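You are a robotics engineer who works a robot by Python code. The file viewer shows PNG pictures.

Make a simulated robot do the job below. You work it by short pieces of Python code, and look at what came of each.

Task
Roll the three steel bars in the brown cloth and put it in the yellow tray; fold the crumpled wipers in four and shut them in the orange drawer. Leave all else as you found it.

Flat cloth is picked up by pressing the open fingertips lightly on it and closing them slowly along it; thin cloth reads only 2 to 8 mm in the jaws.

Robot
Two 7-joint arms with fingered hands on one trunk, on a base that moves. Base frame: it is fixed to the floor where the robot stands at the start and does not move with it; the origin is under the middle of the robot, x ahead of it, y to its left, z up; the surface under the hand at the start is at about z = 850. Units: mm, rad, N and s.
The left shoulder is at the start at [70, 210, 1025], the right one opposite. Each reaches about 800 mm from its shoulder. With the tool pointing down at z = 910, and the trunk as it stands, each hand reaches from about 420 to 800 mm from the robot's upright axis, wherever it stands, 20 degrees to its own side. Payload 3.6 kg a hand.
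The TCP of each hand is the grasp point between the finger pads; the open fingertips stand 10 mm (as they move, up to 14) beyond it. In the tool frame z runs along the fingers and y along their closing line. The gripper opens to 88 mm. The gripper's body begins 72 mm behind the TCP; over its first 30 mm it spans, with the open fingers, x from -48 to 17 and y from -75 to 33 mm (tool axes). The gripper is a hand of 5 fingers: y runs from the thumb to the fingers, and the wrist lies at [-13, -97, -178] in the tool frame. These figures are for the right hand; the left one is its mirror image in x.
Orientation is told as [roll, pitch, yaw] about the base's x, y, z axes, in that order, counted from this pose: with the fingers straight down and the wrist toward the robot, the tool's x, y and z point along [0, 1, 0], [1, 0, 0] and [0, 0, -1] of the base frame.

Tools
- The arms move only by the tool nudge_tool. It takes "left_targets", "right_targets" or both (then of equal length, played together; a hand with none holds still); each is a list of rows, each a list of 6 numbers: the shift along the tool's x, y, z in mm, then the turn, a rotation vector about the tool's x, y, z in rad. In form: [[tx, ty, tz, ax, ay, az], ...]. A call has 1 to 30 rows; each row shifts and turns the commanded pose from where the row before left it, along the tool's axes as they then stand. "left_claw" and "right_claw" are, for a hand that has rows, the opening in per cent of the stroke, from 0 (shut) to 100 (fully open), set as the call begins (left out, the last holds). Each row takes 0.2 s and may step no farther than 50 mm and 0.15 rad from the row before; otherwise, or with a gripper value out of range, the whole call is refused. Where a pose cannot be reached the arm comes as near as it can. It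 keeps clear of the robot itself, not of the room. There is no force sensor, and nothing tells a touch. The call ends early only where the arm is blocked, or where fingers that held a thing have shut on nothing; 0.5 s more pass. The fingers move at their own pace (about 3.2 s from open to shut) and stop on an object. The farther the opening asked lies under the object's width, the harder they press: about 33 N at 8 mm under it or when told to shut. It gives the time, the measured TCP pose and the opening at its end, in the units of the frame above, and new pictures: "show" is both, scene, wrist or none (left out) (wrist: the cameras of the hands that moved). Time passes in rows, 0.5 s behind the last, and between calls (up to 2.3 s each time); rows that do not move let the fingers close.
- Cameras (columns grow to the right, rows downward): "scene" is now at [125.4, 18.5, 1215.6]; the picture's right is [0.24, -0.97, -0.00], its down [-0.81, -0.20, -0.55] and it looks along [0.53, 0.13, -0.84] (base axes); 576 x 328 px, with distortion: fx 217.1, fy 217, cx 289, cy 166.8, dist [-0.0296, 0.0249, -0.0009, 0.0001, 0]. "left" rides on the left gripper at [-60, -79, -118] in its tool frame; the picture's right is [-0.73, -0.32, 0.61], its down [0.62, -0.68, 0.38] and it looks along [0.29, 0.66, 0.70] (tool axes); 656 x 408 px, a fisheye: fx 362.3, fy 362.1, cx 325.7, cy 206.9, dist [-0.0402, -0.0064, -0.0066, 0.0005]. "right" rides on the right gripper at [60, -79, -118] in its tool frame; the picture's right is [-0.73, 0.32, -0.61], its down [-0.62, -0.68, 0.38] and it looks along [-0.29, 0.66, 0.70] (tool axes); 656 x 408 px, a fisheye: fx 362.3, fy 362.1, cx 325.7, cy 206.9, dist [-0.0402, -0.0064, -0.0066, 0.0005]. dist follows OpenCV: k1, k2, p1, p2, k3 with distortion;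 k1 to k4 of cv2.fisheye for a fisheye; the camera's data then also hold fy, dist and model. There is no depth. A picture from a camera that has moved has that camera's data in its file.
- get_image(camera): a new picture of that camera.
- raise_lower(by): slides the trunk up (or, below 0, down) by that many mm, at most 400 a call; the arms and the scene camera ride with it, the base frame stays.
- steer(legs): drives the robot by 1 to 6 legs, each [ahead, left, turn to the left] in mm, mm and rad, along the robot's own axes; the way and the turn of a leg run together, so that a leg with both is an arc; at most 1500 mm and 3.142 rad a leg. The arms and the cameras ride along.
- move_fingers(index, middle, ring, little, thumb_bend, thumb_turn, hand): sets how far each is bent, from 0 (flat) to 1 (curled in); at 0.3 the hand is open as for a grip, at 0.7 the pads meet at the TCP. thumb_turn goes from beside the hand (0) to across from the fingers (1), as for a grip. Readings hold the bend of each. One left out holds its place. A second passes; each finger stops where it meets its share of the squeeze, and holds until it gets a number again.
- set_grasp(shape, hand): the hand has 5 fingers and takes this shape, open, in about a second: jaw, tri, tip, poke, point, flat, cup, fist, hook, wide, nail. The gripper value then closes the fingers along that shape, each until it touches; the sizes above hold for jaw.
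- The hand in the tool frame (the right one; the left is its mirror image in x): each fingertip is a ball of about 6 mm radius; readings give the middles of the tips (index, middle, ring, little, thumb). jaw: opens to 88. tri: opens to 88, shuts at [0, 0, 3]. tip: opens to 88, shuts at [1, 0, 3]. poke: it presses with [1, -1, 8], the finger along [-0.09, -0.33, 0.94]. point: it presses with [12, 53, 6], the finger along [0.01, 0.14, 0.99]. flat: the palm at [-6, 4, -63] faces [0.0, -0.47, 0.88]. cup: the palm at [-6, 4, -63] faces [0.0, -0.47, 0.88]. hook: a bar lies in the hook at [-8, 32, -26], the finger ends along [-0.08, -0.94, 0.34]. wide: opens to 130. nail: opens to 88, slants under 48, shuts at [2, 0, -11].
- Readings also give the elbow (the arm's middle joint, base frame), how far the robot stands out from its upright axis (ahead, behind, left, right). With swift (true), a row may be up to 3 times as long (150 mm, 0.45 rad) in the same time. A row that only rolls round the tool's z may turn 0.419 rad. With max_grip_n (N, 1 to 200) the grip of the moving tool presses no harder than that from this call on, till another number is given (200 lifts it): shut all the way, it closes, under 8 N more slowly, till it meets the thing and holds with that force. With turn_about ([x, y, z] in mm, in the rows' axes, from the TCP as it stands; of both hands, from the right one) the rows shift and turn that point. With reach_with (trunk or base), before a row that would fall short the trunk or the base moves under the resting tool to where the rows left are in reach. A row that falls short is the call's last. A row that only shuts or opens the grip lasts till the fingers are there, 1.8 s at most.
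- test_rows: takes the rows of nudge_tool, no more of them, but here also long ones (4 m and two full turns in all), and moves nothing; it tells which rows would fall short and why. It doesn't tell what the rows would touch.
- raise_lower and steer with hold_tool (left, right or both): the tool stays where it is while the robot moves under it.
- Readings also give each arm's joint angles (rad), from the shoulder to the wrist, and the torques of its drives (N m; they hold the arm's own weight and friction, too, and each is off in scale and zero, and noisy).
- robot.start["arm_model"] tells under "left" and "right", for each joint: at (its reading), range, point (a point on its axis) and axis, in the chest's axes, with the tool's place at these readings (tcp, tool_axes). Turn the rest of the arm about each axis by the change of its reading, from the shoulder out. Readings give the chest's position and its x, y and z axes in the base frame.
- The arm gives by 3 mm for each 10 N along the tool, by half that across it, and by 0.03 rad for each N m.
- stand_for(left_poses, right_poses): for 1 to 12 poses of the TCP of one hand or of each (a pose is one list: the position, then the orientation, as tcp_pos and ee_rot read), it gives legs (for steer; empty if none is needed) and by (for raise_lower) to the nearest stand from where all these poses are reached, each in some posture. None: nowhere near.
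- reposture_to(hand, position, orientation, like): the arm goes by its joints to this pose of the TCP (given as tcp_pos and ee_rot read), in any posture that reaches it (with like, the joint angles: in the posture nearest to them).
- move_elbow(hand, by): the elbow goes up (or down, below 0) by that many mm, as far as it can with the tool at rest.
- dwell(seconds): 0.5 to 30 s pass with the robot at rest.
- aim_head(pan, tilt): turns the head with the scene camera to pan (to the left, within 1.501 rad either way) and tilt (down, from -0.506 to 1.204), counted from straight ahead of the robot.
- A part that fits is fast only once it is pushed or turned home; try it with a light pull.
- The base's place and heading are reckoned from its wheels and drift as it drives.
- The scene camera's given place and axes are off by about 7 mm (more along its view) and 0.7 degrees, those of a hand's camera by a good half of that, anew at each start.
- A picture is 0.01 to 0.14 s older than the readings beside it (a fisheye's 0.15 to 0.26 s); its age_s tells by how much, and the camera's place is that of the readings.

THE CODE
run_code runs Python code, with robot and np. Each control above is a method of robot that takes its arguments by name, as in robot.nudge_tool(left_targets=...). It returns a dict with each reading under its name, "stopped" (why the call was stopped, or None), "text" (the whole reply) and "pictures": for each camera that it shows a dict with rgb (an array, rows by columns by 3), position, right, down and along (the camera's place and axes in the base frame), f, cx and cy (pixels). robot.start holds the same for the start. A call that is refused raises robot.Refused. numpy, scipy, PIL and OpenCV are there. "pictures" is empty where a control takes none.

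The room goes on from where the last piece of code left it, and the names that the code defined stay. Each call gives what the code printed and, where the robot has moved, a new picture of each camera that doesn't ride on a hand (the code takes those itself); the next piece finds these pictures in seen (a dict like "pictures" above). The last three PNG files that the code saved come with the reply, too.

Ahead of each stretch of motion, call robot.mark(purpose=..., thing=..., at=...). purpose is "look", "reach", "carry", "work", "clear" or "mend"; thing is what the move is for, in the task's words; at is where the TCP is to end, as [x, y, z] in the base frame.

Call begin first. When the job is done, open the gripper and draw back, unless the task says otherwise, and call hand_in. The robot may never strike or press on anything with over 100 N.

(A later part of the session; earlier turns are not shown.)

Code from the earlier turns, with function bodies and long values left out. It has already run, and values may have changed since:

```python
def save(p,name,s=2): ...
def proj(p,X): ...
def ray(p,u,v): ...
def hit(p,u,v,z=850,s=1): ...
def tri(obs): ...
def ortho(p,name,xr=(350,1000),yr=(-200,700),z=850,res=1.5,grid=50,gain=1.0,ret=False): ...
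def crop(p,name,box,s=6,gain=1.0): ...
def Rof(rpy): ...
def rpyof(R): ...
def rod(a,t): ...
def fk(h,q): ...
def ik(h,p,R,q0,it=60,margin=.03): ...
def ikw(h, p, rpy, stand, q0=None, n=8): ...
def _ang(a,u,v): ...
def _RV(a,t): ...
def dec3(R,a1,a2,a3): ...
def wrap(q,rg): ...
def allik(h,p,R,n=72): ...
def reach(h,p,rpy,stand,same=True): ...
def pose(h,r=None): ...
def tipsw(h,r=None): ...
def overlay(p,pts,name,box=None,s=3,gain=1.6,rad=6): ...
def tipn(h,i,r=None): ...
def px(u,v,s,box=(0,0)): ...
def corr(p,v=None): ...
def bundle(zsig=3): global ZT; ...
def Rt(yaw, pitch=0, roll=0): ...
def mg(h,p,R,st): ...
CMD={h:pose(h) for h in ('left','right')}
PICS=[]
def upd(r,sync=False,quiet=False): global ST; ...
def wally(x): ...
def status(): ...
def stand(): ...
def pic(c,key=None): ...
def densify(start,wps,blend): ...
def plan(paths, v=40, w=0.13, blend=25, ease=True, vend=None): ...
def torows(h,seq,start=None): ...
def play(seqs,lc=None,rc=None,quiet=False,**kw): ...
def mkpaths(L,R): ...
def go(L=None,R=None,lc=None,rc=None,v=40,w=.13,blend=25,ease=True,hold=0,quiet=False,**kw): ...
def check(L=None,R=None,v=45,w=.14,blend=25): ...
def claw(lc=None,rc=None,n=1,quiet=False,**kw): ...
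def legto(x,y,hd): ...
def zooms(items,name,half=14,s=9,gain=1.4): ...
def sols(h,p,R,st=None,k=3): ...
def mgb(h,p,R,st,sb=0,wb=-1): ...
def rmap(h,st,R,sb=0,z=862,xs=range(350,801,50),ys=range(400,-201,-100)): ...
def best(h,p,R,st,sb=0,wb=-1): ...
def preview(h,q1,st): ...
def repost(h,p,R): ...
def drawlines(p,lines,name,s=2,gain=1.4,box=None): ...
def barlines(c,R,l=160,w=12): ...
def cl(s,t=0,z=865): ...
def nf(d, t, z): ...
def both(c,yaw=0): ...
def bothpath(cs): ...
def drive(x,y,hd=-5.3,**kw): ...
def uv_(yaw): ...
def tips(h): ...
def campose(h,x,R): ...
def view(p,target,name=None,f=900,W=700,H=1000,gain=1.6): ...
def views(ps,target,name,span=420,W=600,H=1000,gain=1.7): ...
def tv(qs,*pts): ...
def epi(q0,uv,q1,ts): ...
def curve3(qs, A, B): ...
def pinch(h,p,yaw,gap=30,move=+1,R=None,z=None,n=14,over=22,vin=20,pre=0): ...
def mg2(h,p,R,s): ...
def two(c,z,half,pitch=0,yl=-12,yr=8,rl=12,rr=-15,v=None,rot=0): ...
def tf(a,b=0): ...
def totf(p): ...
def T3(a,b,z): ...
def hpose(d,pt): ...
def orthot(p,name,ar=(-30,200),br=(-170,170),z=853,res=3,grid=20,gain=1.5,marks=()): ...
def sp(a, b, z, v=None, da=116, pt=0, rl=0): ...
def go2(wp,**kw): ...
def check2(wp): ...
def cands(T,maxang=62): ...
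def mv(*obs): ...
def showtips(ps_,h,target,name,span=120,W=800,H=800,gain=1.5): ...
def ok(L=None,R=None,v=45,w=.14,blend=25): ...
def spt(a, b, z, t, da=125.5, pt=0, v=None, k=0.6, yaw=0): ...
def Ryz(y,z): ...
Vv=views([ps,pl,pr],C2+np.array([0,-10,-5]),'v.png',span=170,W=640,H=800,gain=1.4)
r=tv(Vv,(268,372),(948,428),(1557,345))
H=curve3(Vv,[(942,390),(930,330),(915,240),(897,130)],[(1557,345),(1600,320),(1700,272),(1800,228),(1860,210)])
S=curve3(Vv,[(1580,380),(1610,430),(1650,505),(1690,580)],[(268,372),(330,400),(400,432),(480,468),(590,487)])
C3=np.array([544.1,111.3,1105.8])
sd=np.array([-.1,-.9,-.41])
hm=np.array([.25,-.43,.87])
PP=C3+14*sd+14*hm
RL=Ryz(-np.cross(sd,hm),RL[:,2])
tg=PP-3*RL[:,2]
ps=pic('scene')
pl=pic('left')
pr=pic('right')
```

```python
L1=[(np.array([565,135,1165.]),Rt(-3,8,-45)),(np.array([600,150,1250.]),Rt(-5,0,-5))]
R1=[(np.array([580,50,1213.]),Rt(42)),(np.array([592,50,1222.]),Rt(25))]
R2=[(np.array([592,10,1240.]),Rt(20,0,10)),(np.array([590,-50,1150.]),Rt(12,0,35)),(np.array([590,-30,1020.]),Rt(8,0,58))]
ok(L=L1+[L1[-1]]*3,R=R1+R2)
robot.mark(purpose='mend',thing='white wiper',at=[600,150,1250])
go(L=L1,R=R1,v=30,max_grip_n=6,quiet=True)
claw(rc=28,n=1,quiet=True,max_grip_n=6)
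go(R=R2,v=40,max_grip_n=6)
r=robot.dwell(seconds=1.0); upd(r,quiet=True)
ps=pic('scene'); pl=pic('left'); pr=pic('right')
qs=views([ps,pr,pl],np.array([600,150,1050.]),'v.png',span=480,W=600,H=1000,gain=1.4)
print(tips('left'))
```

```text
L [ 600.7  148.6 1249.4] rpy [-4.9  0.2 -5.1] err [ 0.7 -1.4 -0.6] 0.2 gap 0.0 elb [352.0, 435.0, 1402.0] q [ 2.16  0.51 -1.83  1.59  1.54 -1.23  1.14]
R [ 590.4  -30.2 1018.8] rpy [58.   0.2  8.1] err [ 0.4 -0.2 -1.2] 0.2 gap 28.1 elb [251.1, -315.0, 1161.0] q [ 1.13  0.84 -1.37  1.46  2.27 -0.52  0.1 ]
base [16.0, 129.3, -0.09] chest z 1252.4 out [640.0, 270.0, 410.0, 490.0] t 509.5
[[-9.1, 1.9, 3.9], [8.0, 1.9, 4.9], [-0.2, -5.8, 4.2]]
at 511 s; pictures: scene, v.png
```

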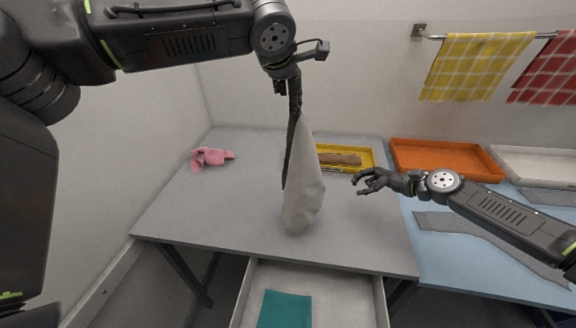

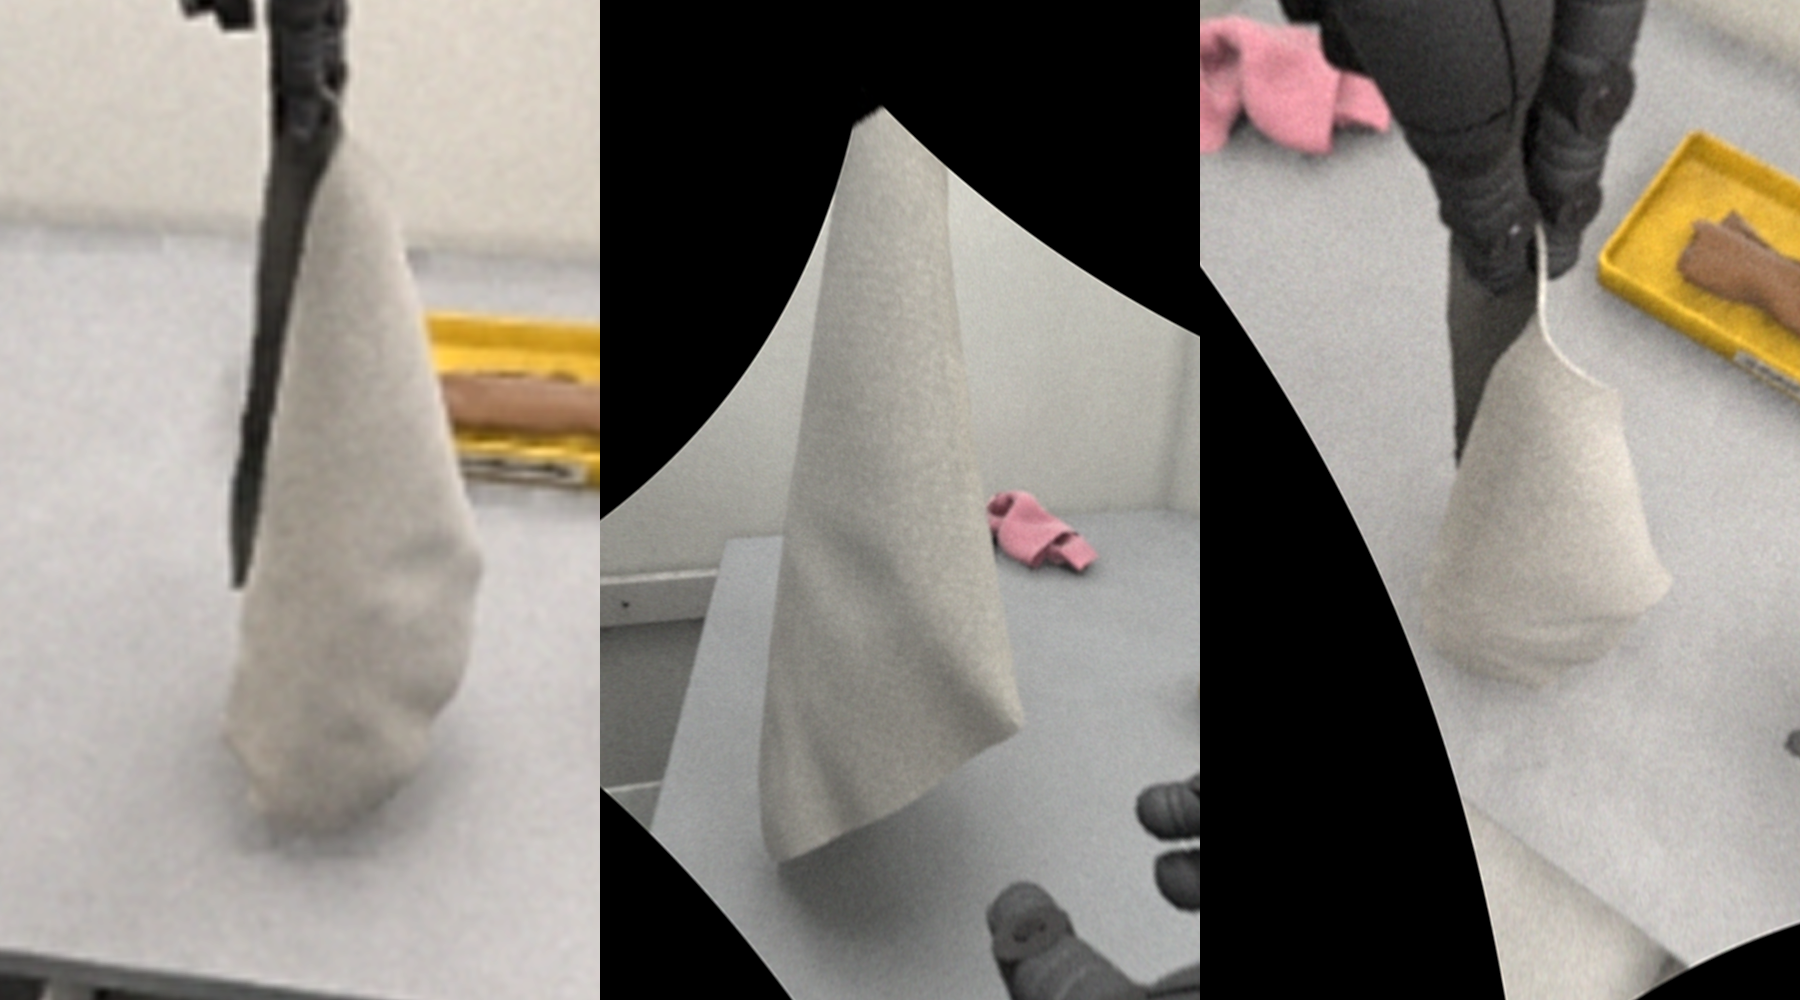

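```python
pp=pose('left')[0]
for nm,pts in [('right pt',[(482,565),(1020,722),(1672,580)]),('left corner',[(238,587),(1458,465)]),('bottom',[(255,812),(780,862)])]:
    r=tv(qs,*pts); print(nm,r,round(np.linalg.norm(r[0]-pp)))
```

```text
right pt (array([619. ,  55.2, 990.3]), [0.9, 2.0, 2.3]) 276
left corner (array([629.1, 190.8, 959.1]), [5.8, 5.8]) 295
bottom (array([542.3, 165.6, 849.8]), [14.2, 14.2]) 404
at 511 s; pictures: none, as the robot has not moved
```

```python
C=np.array([619,55.2,990.3])
Vv=views([ps,pr,pl],C+np.array([-5,20,5]),'v.png',span=150,W=640,H=800,gain=1.4)
```

```text
at 511 s; pictures: v.png
```

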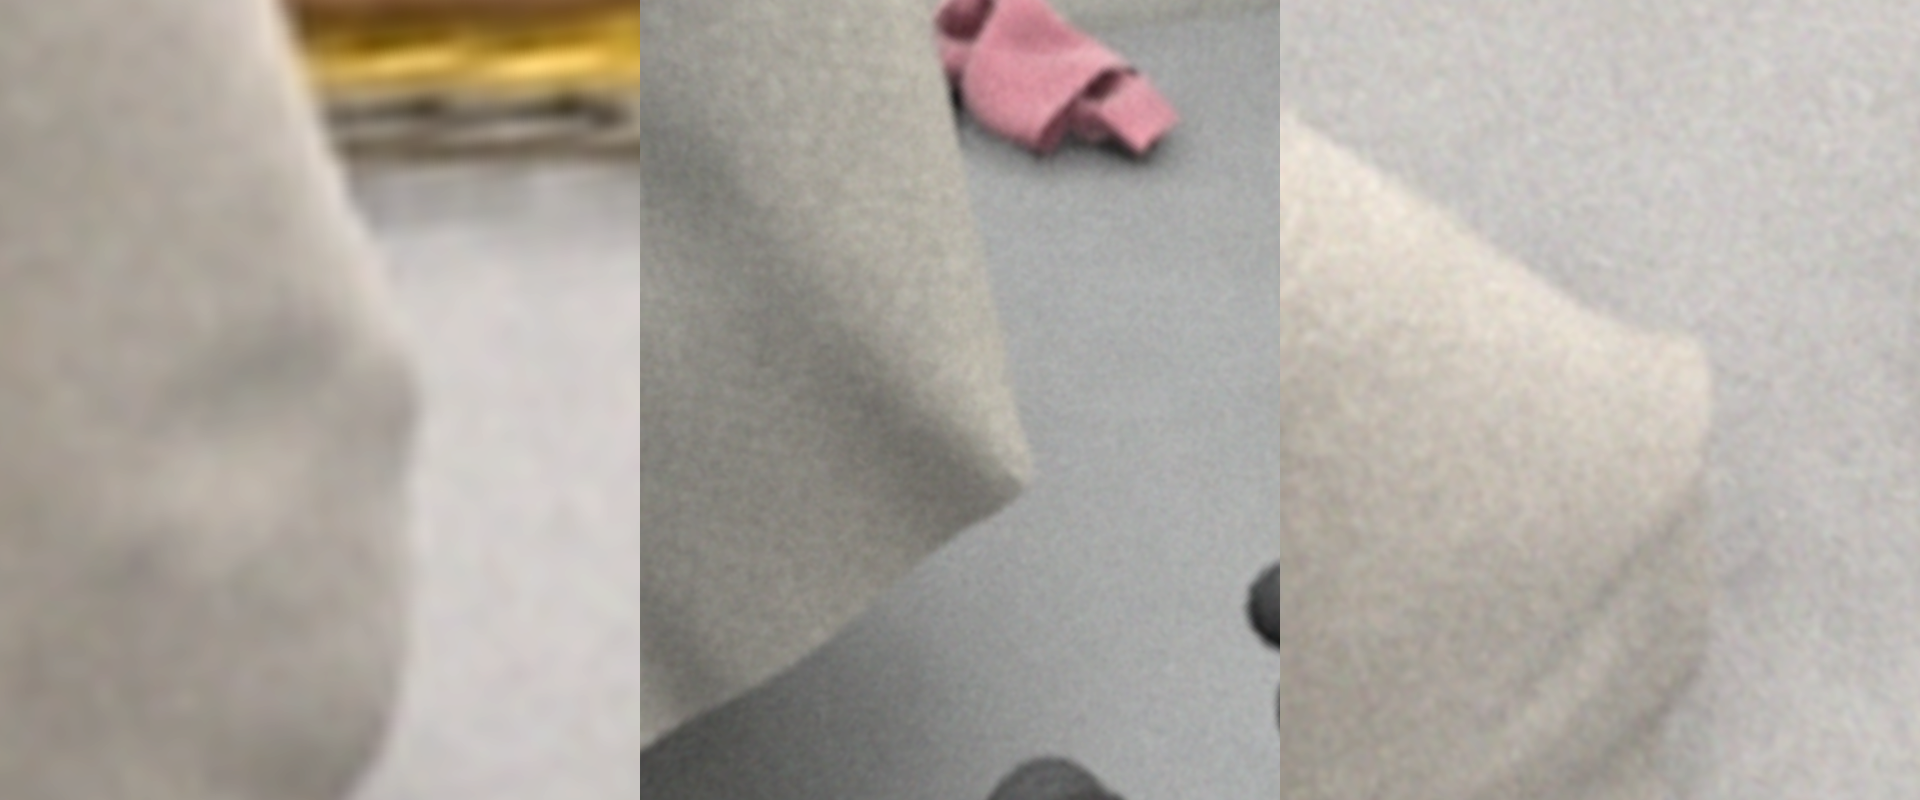

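```python
print(tv(Vv,(418,392),(1030,478),(1708,360)))
S=curve3(Vv,[(1000,505),(930,553),(860,616),(780,673)],[(418,400),(412,520),(405,650),(385,750),(345,800)]); print(S.round(0))
S=curve3(Vv,[(1000,505),(930,553),(860,616),(780,673)],[(1710,380),(1705,480),(1706,580),(1700,660),(1660,730),(1600,800)]); print(S.round(0))
H=curve3(Vv,[(1018,420),(998,330),(975,230),(955,130)],[(1700,345),(1620,330),(1540,278),(1420,195),(1285,110)]); print(H.round(0))
H=curve3(Vv,[(1018,420),(998,330),(975,230),(955,130)],[(418,385),(385,320),(370,230),(330,150),(275,0)]); print(H.round(0))
```

```text
(array([617.5,  54.3, 990.5]), [1.9, 0.7, 1.5])
[[613.  57. 983.   0.]
 [600.  59. 975.   0.]
 [586.  62. 964.   0.]
 [572.  67. 952.   0.]]
[[611.  54. 986.   0.]
 [599.  58. 976.   0.]
 [586.  61. 964.   0.]
 [571.  66. 952.   0.]]
[[6.160e+02 5.500e+01 1.002e+03 1.000e+00]
 [6.120e+02 5.700e+01 1.020e+03 0.000e+00]
 [6.120e+02 6.600e+01 1.035e+03 0.000e+00]
 [6.130e+02 7.400e+01 1.049e+03 0.000e+00]]
[[ 617.   58. 1000.    0.]
 [ 615.   63. 1016.    0.]
 [ 612.   66. 1035.    0.]
 [ 611.   70. 1051.    0.]]
at 511 s; pictures: none, as the robot has not moved
```

```python
Lw=[(np.array([610,160,1252.]),Rt(-115,0,0))]
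ok(L=Lw)
robot.mark(purpose='mend',thing='white wiper',at=[610,160,1252])
go(L=Lw,v=30,w=.14,max_grip_n=6)
r=robot.dwell(seconds=1.0); upd(r,quiet=True)
ps=pic('scene'); pl=pic('left'); pr=pic('right')
qs=views([ps,pr,pl],np.array([600,150,1050.]),'v.png',span=480,W=600,H=1000,gain=1.4)
print(tips('left'))
```

```text
left hand would fall short: row 13, 14 (row 13: joint 5, 6 at its end (1 is at the shoulder); short by 2.0 mm and 0.122 rad; the last pose is in reach with the trunk moved by 100.0 mm; with reach_with the robot looks for a place from which the rows are in reach)
left fingertips at the last pose, as now bent (base frame): [[602.0, 162.0, 1248.0], [617.0, 155.0, 1247.0], [632.0, 154.0, 1307.0], [641.0, 151.0, 1311.0], [613.0, 165.0, 1248.0]]
Traceback (most recent call last):
  File "code205", line 2, in <module>
    ok(L=Lw)
    ~~^^^^^^
  File "code164", line 8, in ok
    if not t.startswith('every row'): print(t[:600]); raise RuntimeError('not in reach')
                                                      ^^^^^^^^^^^^^^^^^^^^^^^^^^^^^^^^^^
RuntimeError: not in reach
at 514 s; pictures: scene
```

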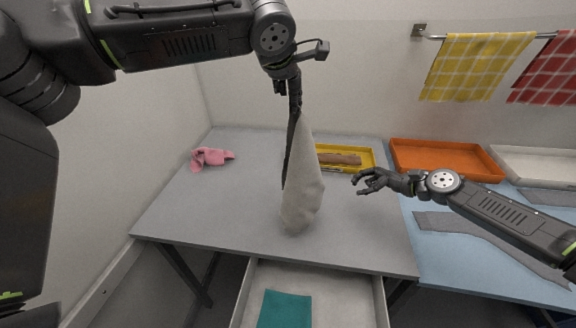

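```python
for pt,rl in [(15,0),(15,-10),(15,10),(22,0),(0,-15),(0,15)]:
    Lw=[(np.array([610,160,1252.]),Rt(-115,pt,rl))]
    try: ok(L=Lw); print('ok',pt,rl); break
    except RuntimeError: pass
robot.mark(purpose='mend',thing='white wiper',at=[610,160,1252])
ok(L=Lw)
go(L=Lw,v=30,w=.14,max_grip_n=6)
r=robot.dwell(seconds=1.0); upd(r,quiet=True)
ps=pic('scene'); pl=pic('left'); pr=pic('right')
qs=views([ps,pr,pl],np.array([600,150,1050.]),'v.png',span=480,W=600,H=1000,gain=1.4)
print(tips('left'))
```

```text
left hand would fall short: row 13, 14 (row 13: joint 5, 6 at its end (1 is at the shoulder); short by 2.0 mm and 0.122 rad; no clear posture reaches the last pose from here; it does with the base 100.0 mm ahead and 0.0 to the left; it does with the tool turned by [-0.105, -0.227, 0.07] rad about the base axes; with reach_with the robot looks for a place from which the rows are in reach)
left fingertips at the last pose, as now bent (base frame): [[601.0, 161.0, 1248.0], [617.0, 153.0, 1247.0], [638.0, 167.0, 1304.0], [648.0, 165.0, 1307.0], [613.0, 164.0, 1246.0]]
left hand would fall short: row 12, 13, 14 (row 12: joint 5, 6 at its end (1 is at the shoulder); short by 2.0 mm and 0.14 rad; no clear posture reaches the last pose from here; it does with the base 100.0 mm ahead and 0.0 to the left and the trunk moved by 150.0; it does with the tool turned by [0.175, -0.489, 0.035] rad about the base axes; with reach_with the robot looks for a place from which the rows are in reach)
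left fingertips at the last pose, as now bent (base frame): [[601.0, 162.0, 1250.0], [616.0, 154.0, 1246.0], [645.0, 162.0, 1299.0], [656.0, 159.0, 1301.0], [612.0, 164.0, 1246.
ok 15 10
L [ 610.5  158.9 1251.6] rpy [   9.5  -15.1 -112.7] err [ 0.5 -1.1 -0.4] 2.2 gap 0.0 elb [381.0, 416.1, 1358.0] q [ 1.97  0.45 -1.9   0.92  2.83 -1.4  -1.51]
R [ 590.5  -30.3 1019.3] rpy [58.   0.2  8.1] err [ 0.5 -0.3 -0.7] 0.2 gap 28.1 elb [250.0, -315.0, 1162.0] q [ 1.12  0.84 -1.37  1.45  2.27 -0.52  0.09]
base [16.0, 129.3, -0.09] chest z 1254.0 out [670.0, 270.0, 390.0, 490.0] t 517.8
[[-8.4, 2.5, 3.4], [8.0, 1.9, 4.9], [1.4, -6.2, 4.0]]
at 520 s; pictures: scene, v.png
```

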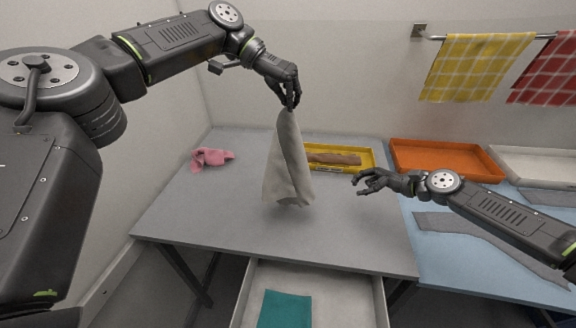

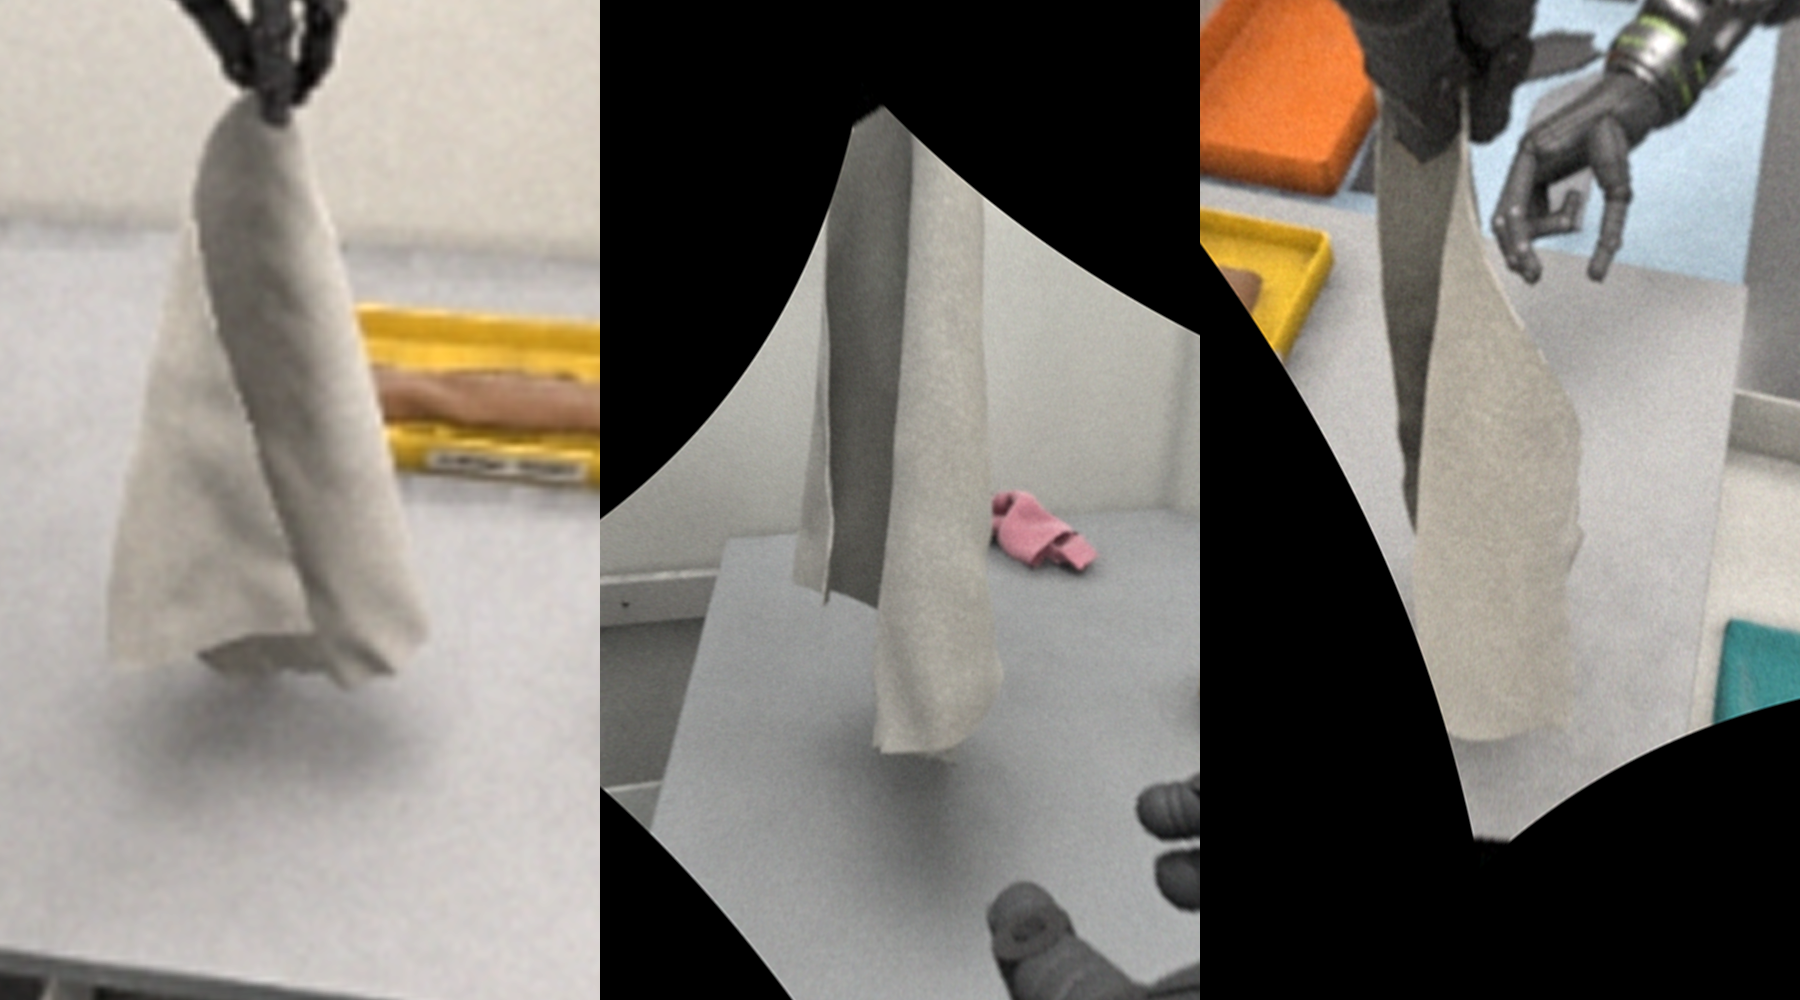

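```python
pp=pose('left')[0]
r=tv(qs,(312,632),(826,603)); print(r,round(np.linalg.norm(r[0]-pp))); C=r[0]
r=tv(qs,(392,672),(880,750)); print(r,round(np.linalg.norm(r[0]-pp)))
Vv=views([ps,pr,pl],C+np.array([0,10,5]),'v.png',span=150,W=640,H=800,gain=1.4)
print([proj(q,C[None]).round(0) for q in Vv])
```

```text
(array([ 560. ,  142.7, 1003.3]), [1.9, 1.9]) 254
(array([576.3, 101.1, 952. ]), [0.5, 0.5]) 307
[array([[373., 420.]]), array([[328., 447.]]), array([[314., 362.]])]
at 520 s; pictures: v.png
```

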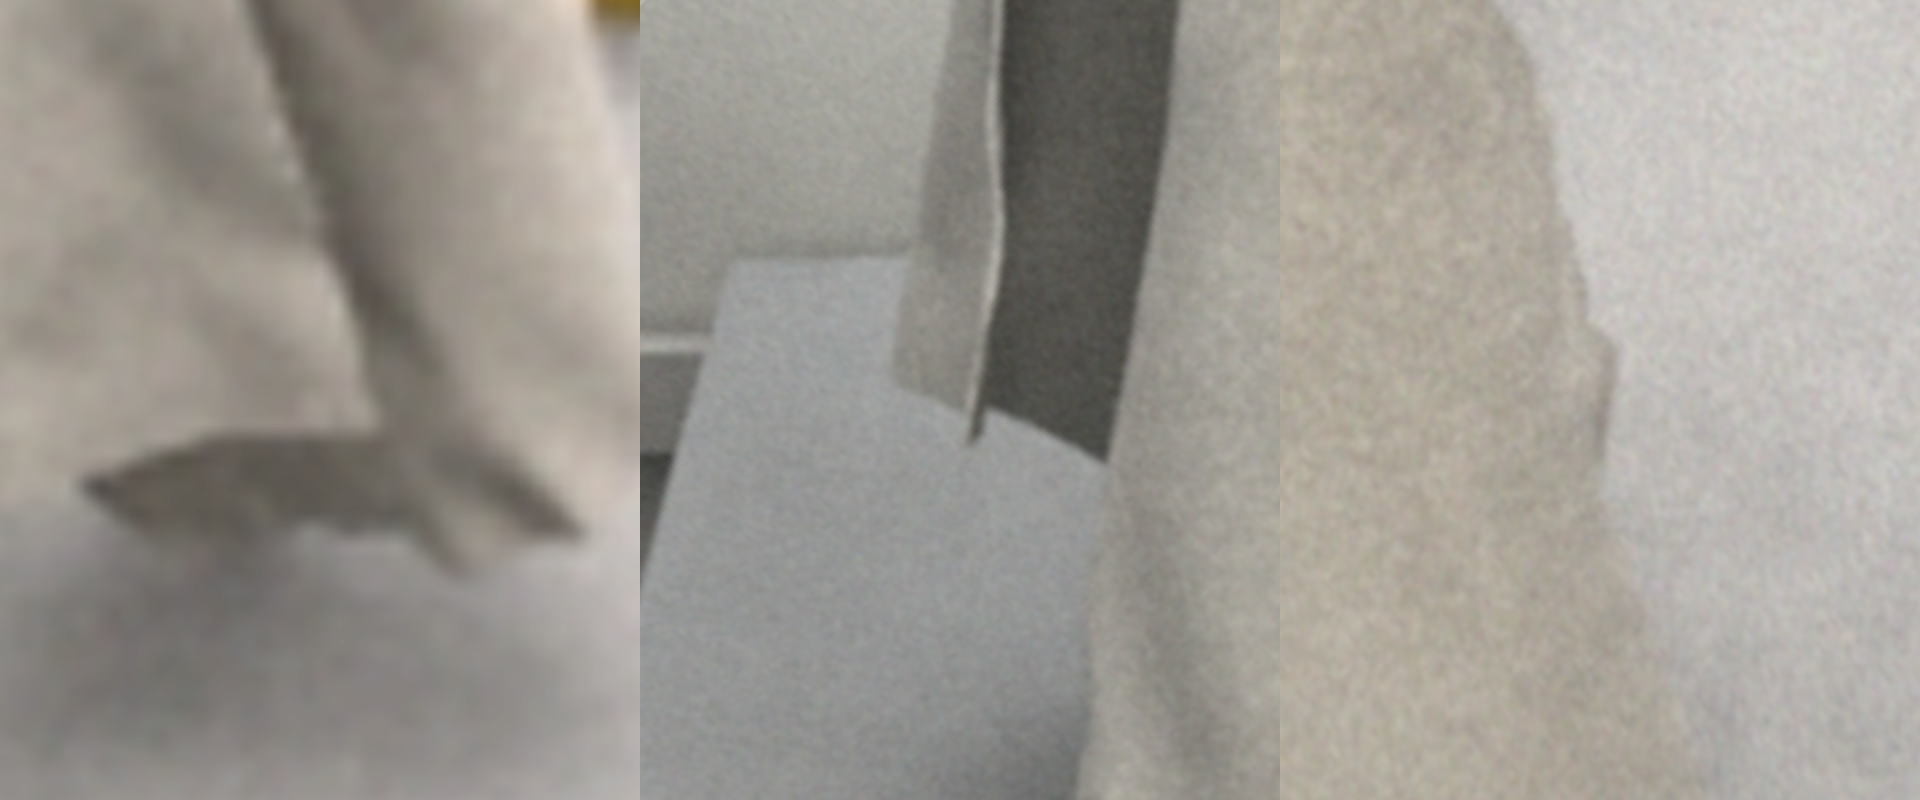

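```python
print(tv(Vv,(385,430),(970,445)), tv(Vv,(385,430),(970,445),(1615,345)), tv(Vv,(970,445),(1615,345)))
H=curve3(Vv,[(978,390),(992,290),(997,210),(992,80)],[(385,430),(362,350),(335,260),(290,130),(250,0)]); print(H.round(0))
print('far end of bottom hem',tv(qs,(110,660),(795,582)))
S=curve3(Vv,[(320,435),(230,440),(150,458),(80,485)],[(970,445),(982,425),(960,410),(900,380)]); print(S.round(0))
E=curve3(qs,[(880,740),(878,650),(885,550),(893,450)],[(392,672),(428,632),(412,560),(390,470),(365,370),(340,270)]); print(E.round(0))
```

```text
(array([ 559.1,  140.6, 1003.7]), [1.4, 1.4]) (array([ 557.5,  140.2, 1004.7]), [0.8, 2.5, 1.9]) (array([ 557.8,  140.1, 1005.2]), [2.2, 2.2])
[[ 562.  144. 1014.    0.]
 [ 565.  148. 1032.    0.]
 [ 566.  152. 1045.    0.]
 [ 566.  157. 1067.    0.]]
far end of bottom hem (array([558.4, 242.8, 973.9]), [1.2, 1.2])
[[5.490e+02 1.520e+02 1.013e+03 1.000e+00]
 [5.650e+02 1.700e+02 9.900e+02 0.000e+00]
 [5.520e+02 1.840e+02 9.990e+02 0.000e+00]
 [5.520e+02 1.980e+02 9.920e+02 2.000e+00]]
[[ 575.   99.  958.    0.]
 [ 572.   89. 1008.    0.]
 [ 578.   99. 1046.    0.]
 [ 584.  108. 1083.    0.]]
at 520 s; pictures: none, as the robot has not moved
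```

```python
PP=np.array([560.4,157.5,1013.6]); RR=Rt(-35,0,62); tg=PP-3*RR[:,2]
Rw=[(np.array([520,45,1040.]),Rt(-28,0,62)),(tg+np.array([-14,-42,10.]),RR),(tg+np.array([-1,-22,4.]),RR),(tg,RR)]
ok(R=Rw)
robot.mark(purpose='reach',thing='white wiper',at=list(map(float,tg)))
go(R=Rw,v=24,blend=8,rc=24,max_grip_n=6)
ps=pic('scene'); pl=pic('left'); pr=pic('right')
Vz=showtips([ps,pr,pl],'right',PP,'v.png',span=110,W=640,H=700,gain=1.4)
```

```text
L [ 610.2  160.6 1251.6] rpy [   9.5  -15.1 -112.7] err [ 0.2  0.6 -0.4] 2.2 gap 0.0 elb [380.0, 415.0, 1361.0] q [ 1.99  0.44 -1.93  0.92  2.86 -1.4  -1.52]
R [ 559.5  155.4 1014.6] rpy [ 61.9   0.3 -34.7] err [ 0.6  0.1 -0.4] 0.4 gap 24.6 elb [219.0, -146.0, 992.9] q [ 0.49  0.22 -0.92  1.91 -0.21 -1.07  2.03]
base [16.0, 129.3, -0.09] chest z 1252.9 out [670.0, 270.0, 390.0, 320.0] t 526.2
at 527 s; pictures: scene, v.png
```

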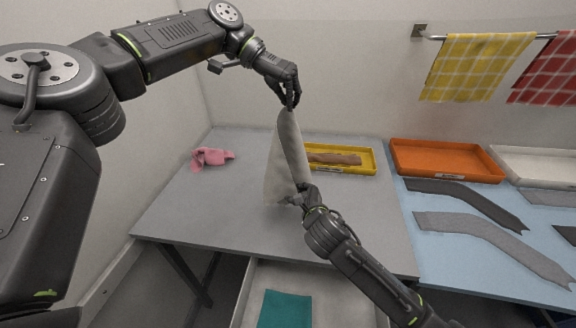

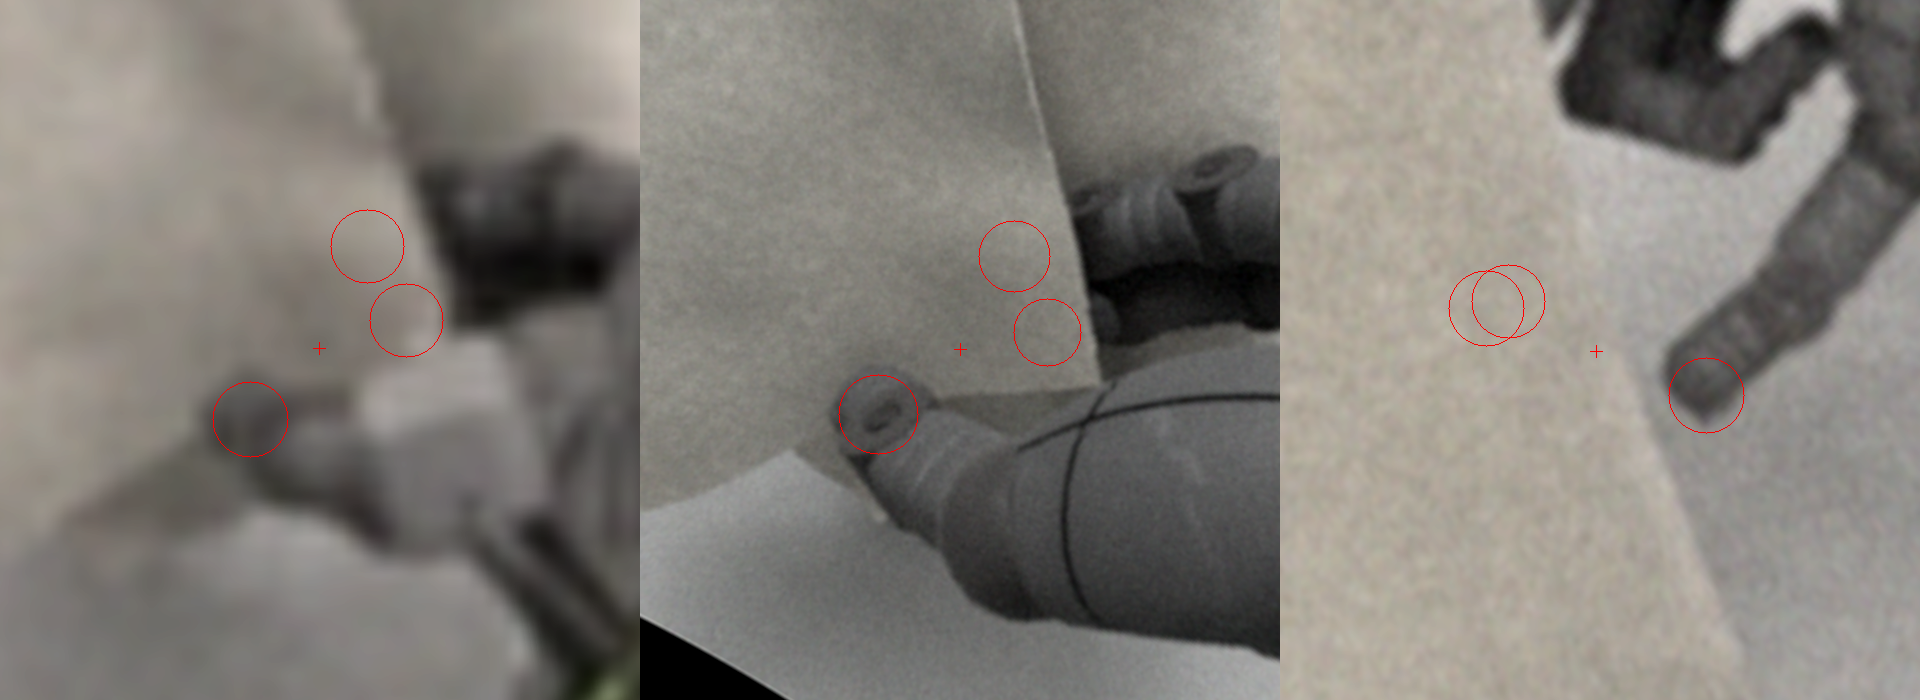

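```python
tg2=tg+np.array([0,-2,4.5])
robot.mark(purpose='work',thing='white wiper',at=list(map(float,tg2)))
go(R=[(tg2,RR)],rc=0,v=10,hold=2,max_grip_n=6,quiet=True)
claw(rc=0,n=3,max_grip_n=6)
print(tips('left'),tips('right'))
ps=pic('scene'); pl=pic('left'); pr=pic('right')
Vz=showtips([ps,pr,pl],'right',PP,'v.png',span=110,W=640,H=700,gain=1.4)
```

```text
L [ 610.2  160.6 1251.6] rpy [   9.5  -15.1 -112.7] err [ 0.2  0.6 -0.4] 2.2 gap 0.0 elb [380.0, 415.0, 1361.0] q [ 1.99  0.44 -1.93  0.92  2.86 -1.4  -1.52]
R [ 559.2  153.5 1019.3] rpy [ 61.9   0.3 -34.7] err [ 0.3  0.2 -0.2] 0.4 gap 0.0 elb [221.0, -147.0, 994.0] q [ 0.5   0.22 -0.92  1.92 -0.2  -1.09  2.02]
base [16.0, 129.3, -0.09] chest z 1252.9 out [670.0, 270.0, 390.0, 320.0] t 529.8
[[-8.4, 2.5, 3.4], [8.0, 1.9, 4.9], [1.4, -6.2, 4.0]] [[7.3, 0.8, 3.2], [-6.4, 0.6, 3.9], [-0.4, -10.2, 4.5]]
at 530 s; pictures: scene, v.png
```

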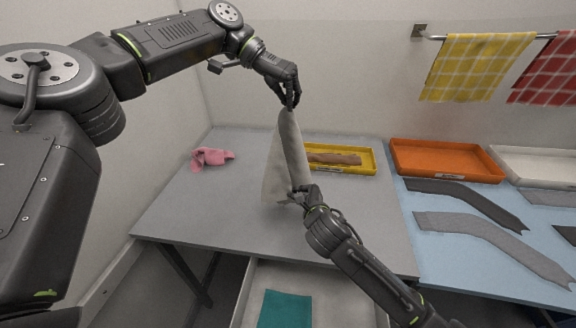

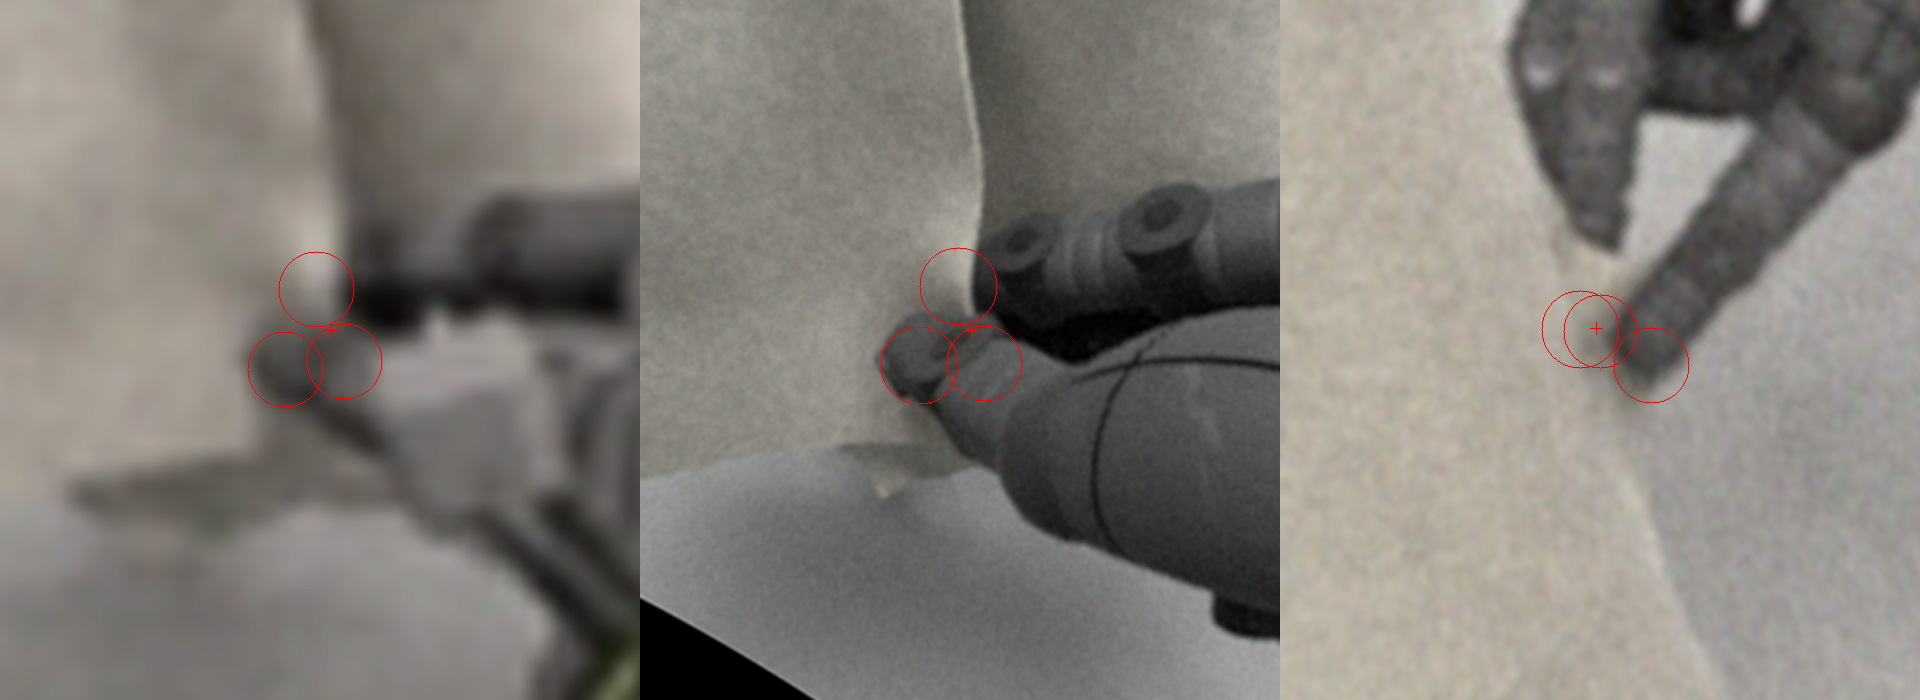

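```python
wp=[((np.array([595,175,1245.]),Rt(-75,8,8)),(np.array([515,85,1045.]),Rt(-25,0,55))),
    ((np.array([560,205,1205.]),Rt(-35,0,6)),(np.array([505,5,1100.]),Rt(-8,-4,25))),
    two(tf(70,0),1165,121,-8,rl=5)]
ok(L=[w[0] for w in wp],R=[w[1] for w in wp])
robot.mark(purpose='work',thing='white wiper',at=list(map(float,wp[-1][1][0])))
go2(wp,v=35,max_grip_n=6)
ps=pic('scene'); pl=pic('left'); pr=pic('right')
qs=views([ps,pr,pl],T3(70,0,1050),'v.png',span=420,W=640,H=800,gain=1.4)
print(tips('left'),tips('right'))
```

```text
L [ 533.8  210.7 1164.9] rpy [  5.    8.4 -15.2] err [-2.1 -3.3 -0.1] 2.2 gap 0.0 elb [318.0, 472.0, 1425.0] q [ 2.34  0.62 -2.19  1.93  1.62 -1.05  1.03]
R [ 514.1  -26.  1165. ] rpy [-15.1   8.3   2.7] err [0.6 0.9 0. ] 0.3 gap 0.0 elb [294.0, -248.0, 1383.0] q [ 2.09  0.56 -1.87  1.9   1.42 -1.42  1.08]
base [16.0, 129.3, -0.09] chest z 1254.1 out [560.0, 270.0, 440.0, 420.0] t 534.9
[[-8.9, 1.5, 3.8], [8.0, 1.9, 4.9], [-1.1, -4.1, 3.7]] [[7.3, 0.8, 3.2], [-6.4, 0.6, 3.9], [-0.4, -8.8, 3.5]]
at 535 s; pictures: scene, v.png
```

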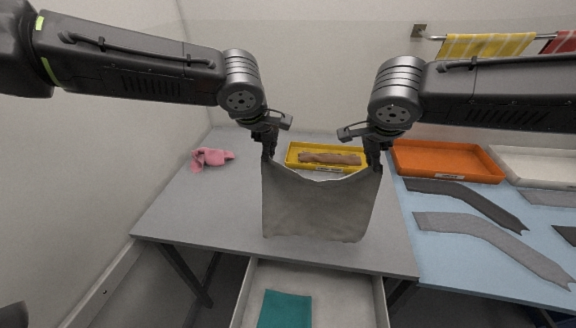

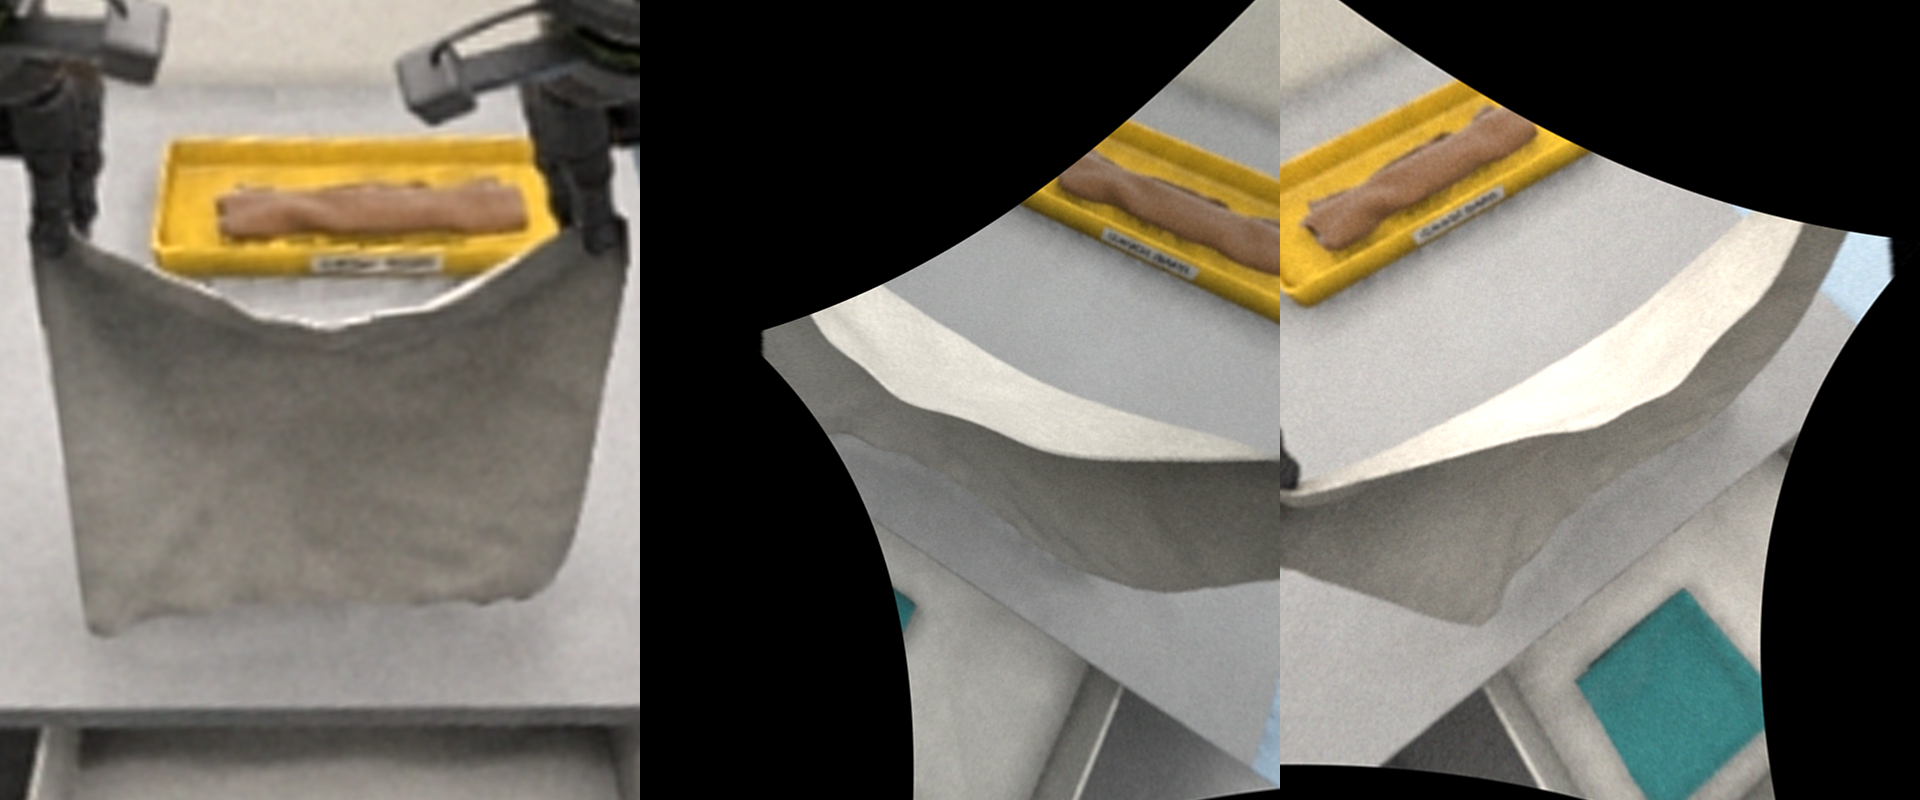

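```python
CMD['left']=pose('left')
for i,p in enumerate(PICS):
    st=p['st']
    if 280<st['clock']<444 and p['cam']!='scene' and st['right_tcp_pos'][2]<905 and st['right_tcp_pos'][0]>400:
        print(i,p['cam'],st['clock'],totf(st['right_tcp_pos']),st['right_tcp_pos'][2],st['right_finger_gap'],'|',totf(st['left_tcp_pos']),st['left_tcp_pos'][2],st['left_finger_gap'])
```

```text
174 left 322.6 [  44.3 -129.6] 880.0 0.0 | [ 44.5 133. ] 880.6 0.0
175 right 322.6 [  44.3 -129.6] 880.0 0.0 | [ 44.5 133. ] 880.6 0.0
191 left 354.7 [25.6  0.3] 862.4 0.0 | [141.1   0.9] 864.1 0.0
192 right 354.7 [25.6  0.3] 862.4 0.0 | [141.1   0.9] 864.1 0.0
193 left 356.4 [26.   0.3] 898.5 0.0 | [141.4   1.7] 899.0 0.0
194 right 356.4 [26.   0.3] 898.5 0.0 | [141.4   1.7] 899.0 0.0
230 left 425.6 [  46.  -137.6] 880.4 0.0 | [ 40.6 113.5] 881.0 0.0
231 right 425.6 [  46.  -137.6] 880.4 0.0 | [ 40.6 113.5] 881.0 0.0
236 left 435.8 [22.8 -9.8] 900.6 49.0 | [140.4  -6.9] 900.0 48.8
237 right 435.8 [22.8 -9.8] 900.6 49.0 | [140.4  -6.9] 900.0 48.8
238 left 443.4 [21.7 -8.6] 898.7 0.0 | [140.   -4.4] 898.8 0.0
239 right 443.4 [21.7 -8.6] 898.7 0.0 | [140.   -4.4] 898.8 0.0
242 left 443.4 [21.7 -8.6] 898.7 0.0 | [140.   -4.4] 898.8 0.0
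243 right 443.4 [21.7 -8.6] 898.7 0.0 | [140.   -4.4] 898.8 0.0
at 535 s; pictures: none, as the robot has not moved
```

```python
def row(idx,name,tg,span=170):
    return views([corr(PICS[i]) for i in idx],tg,name,span=span,W=900,H=640,gain=1.6)
row([191,192],'v1.png',T3(83,0,860)); row([236,237],'v2.png',T3(83,-5,860)); row([193,194],'v3.png',T3(83,0,885))
print(PICS[191]['st']['left_fingertips'],PICS[191]['st']['right_fingertips'])
```

```text
[[-7.2, 2.7, 3.2], [5.9, 3.0, 3.0], [20.7, -4.9, -54.6], [30.8, -5.9, -57.4], [-0.5, -10.0, 2.5]] [[8.5, 1.4, 3.1], [-7.3, 3.2, 3.2], [-20.5, -4.9, -54.8], [-29.2, -6.3, -57.9], [-1.4, -9.0, 3.9]]
at 535 s; pictures: v1.png, v2.png, v3.png
```

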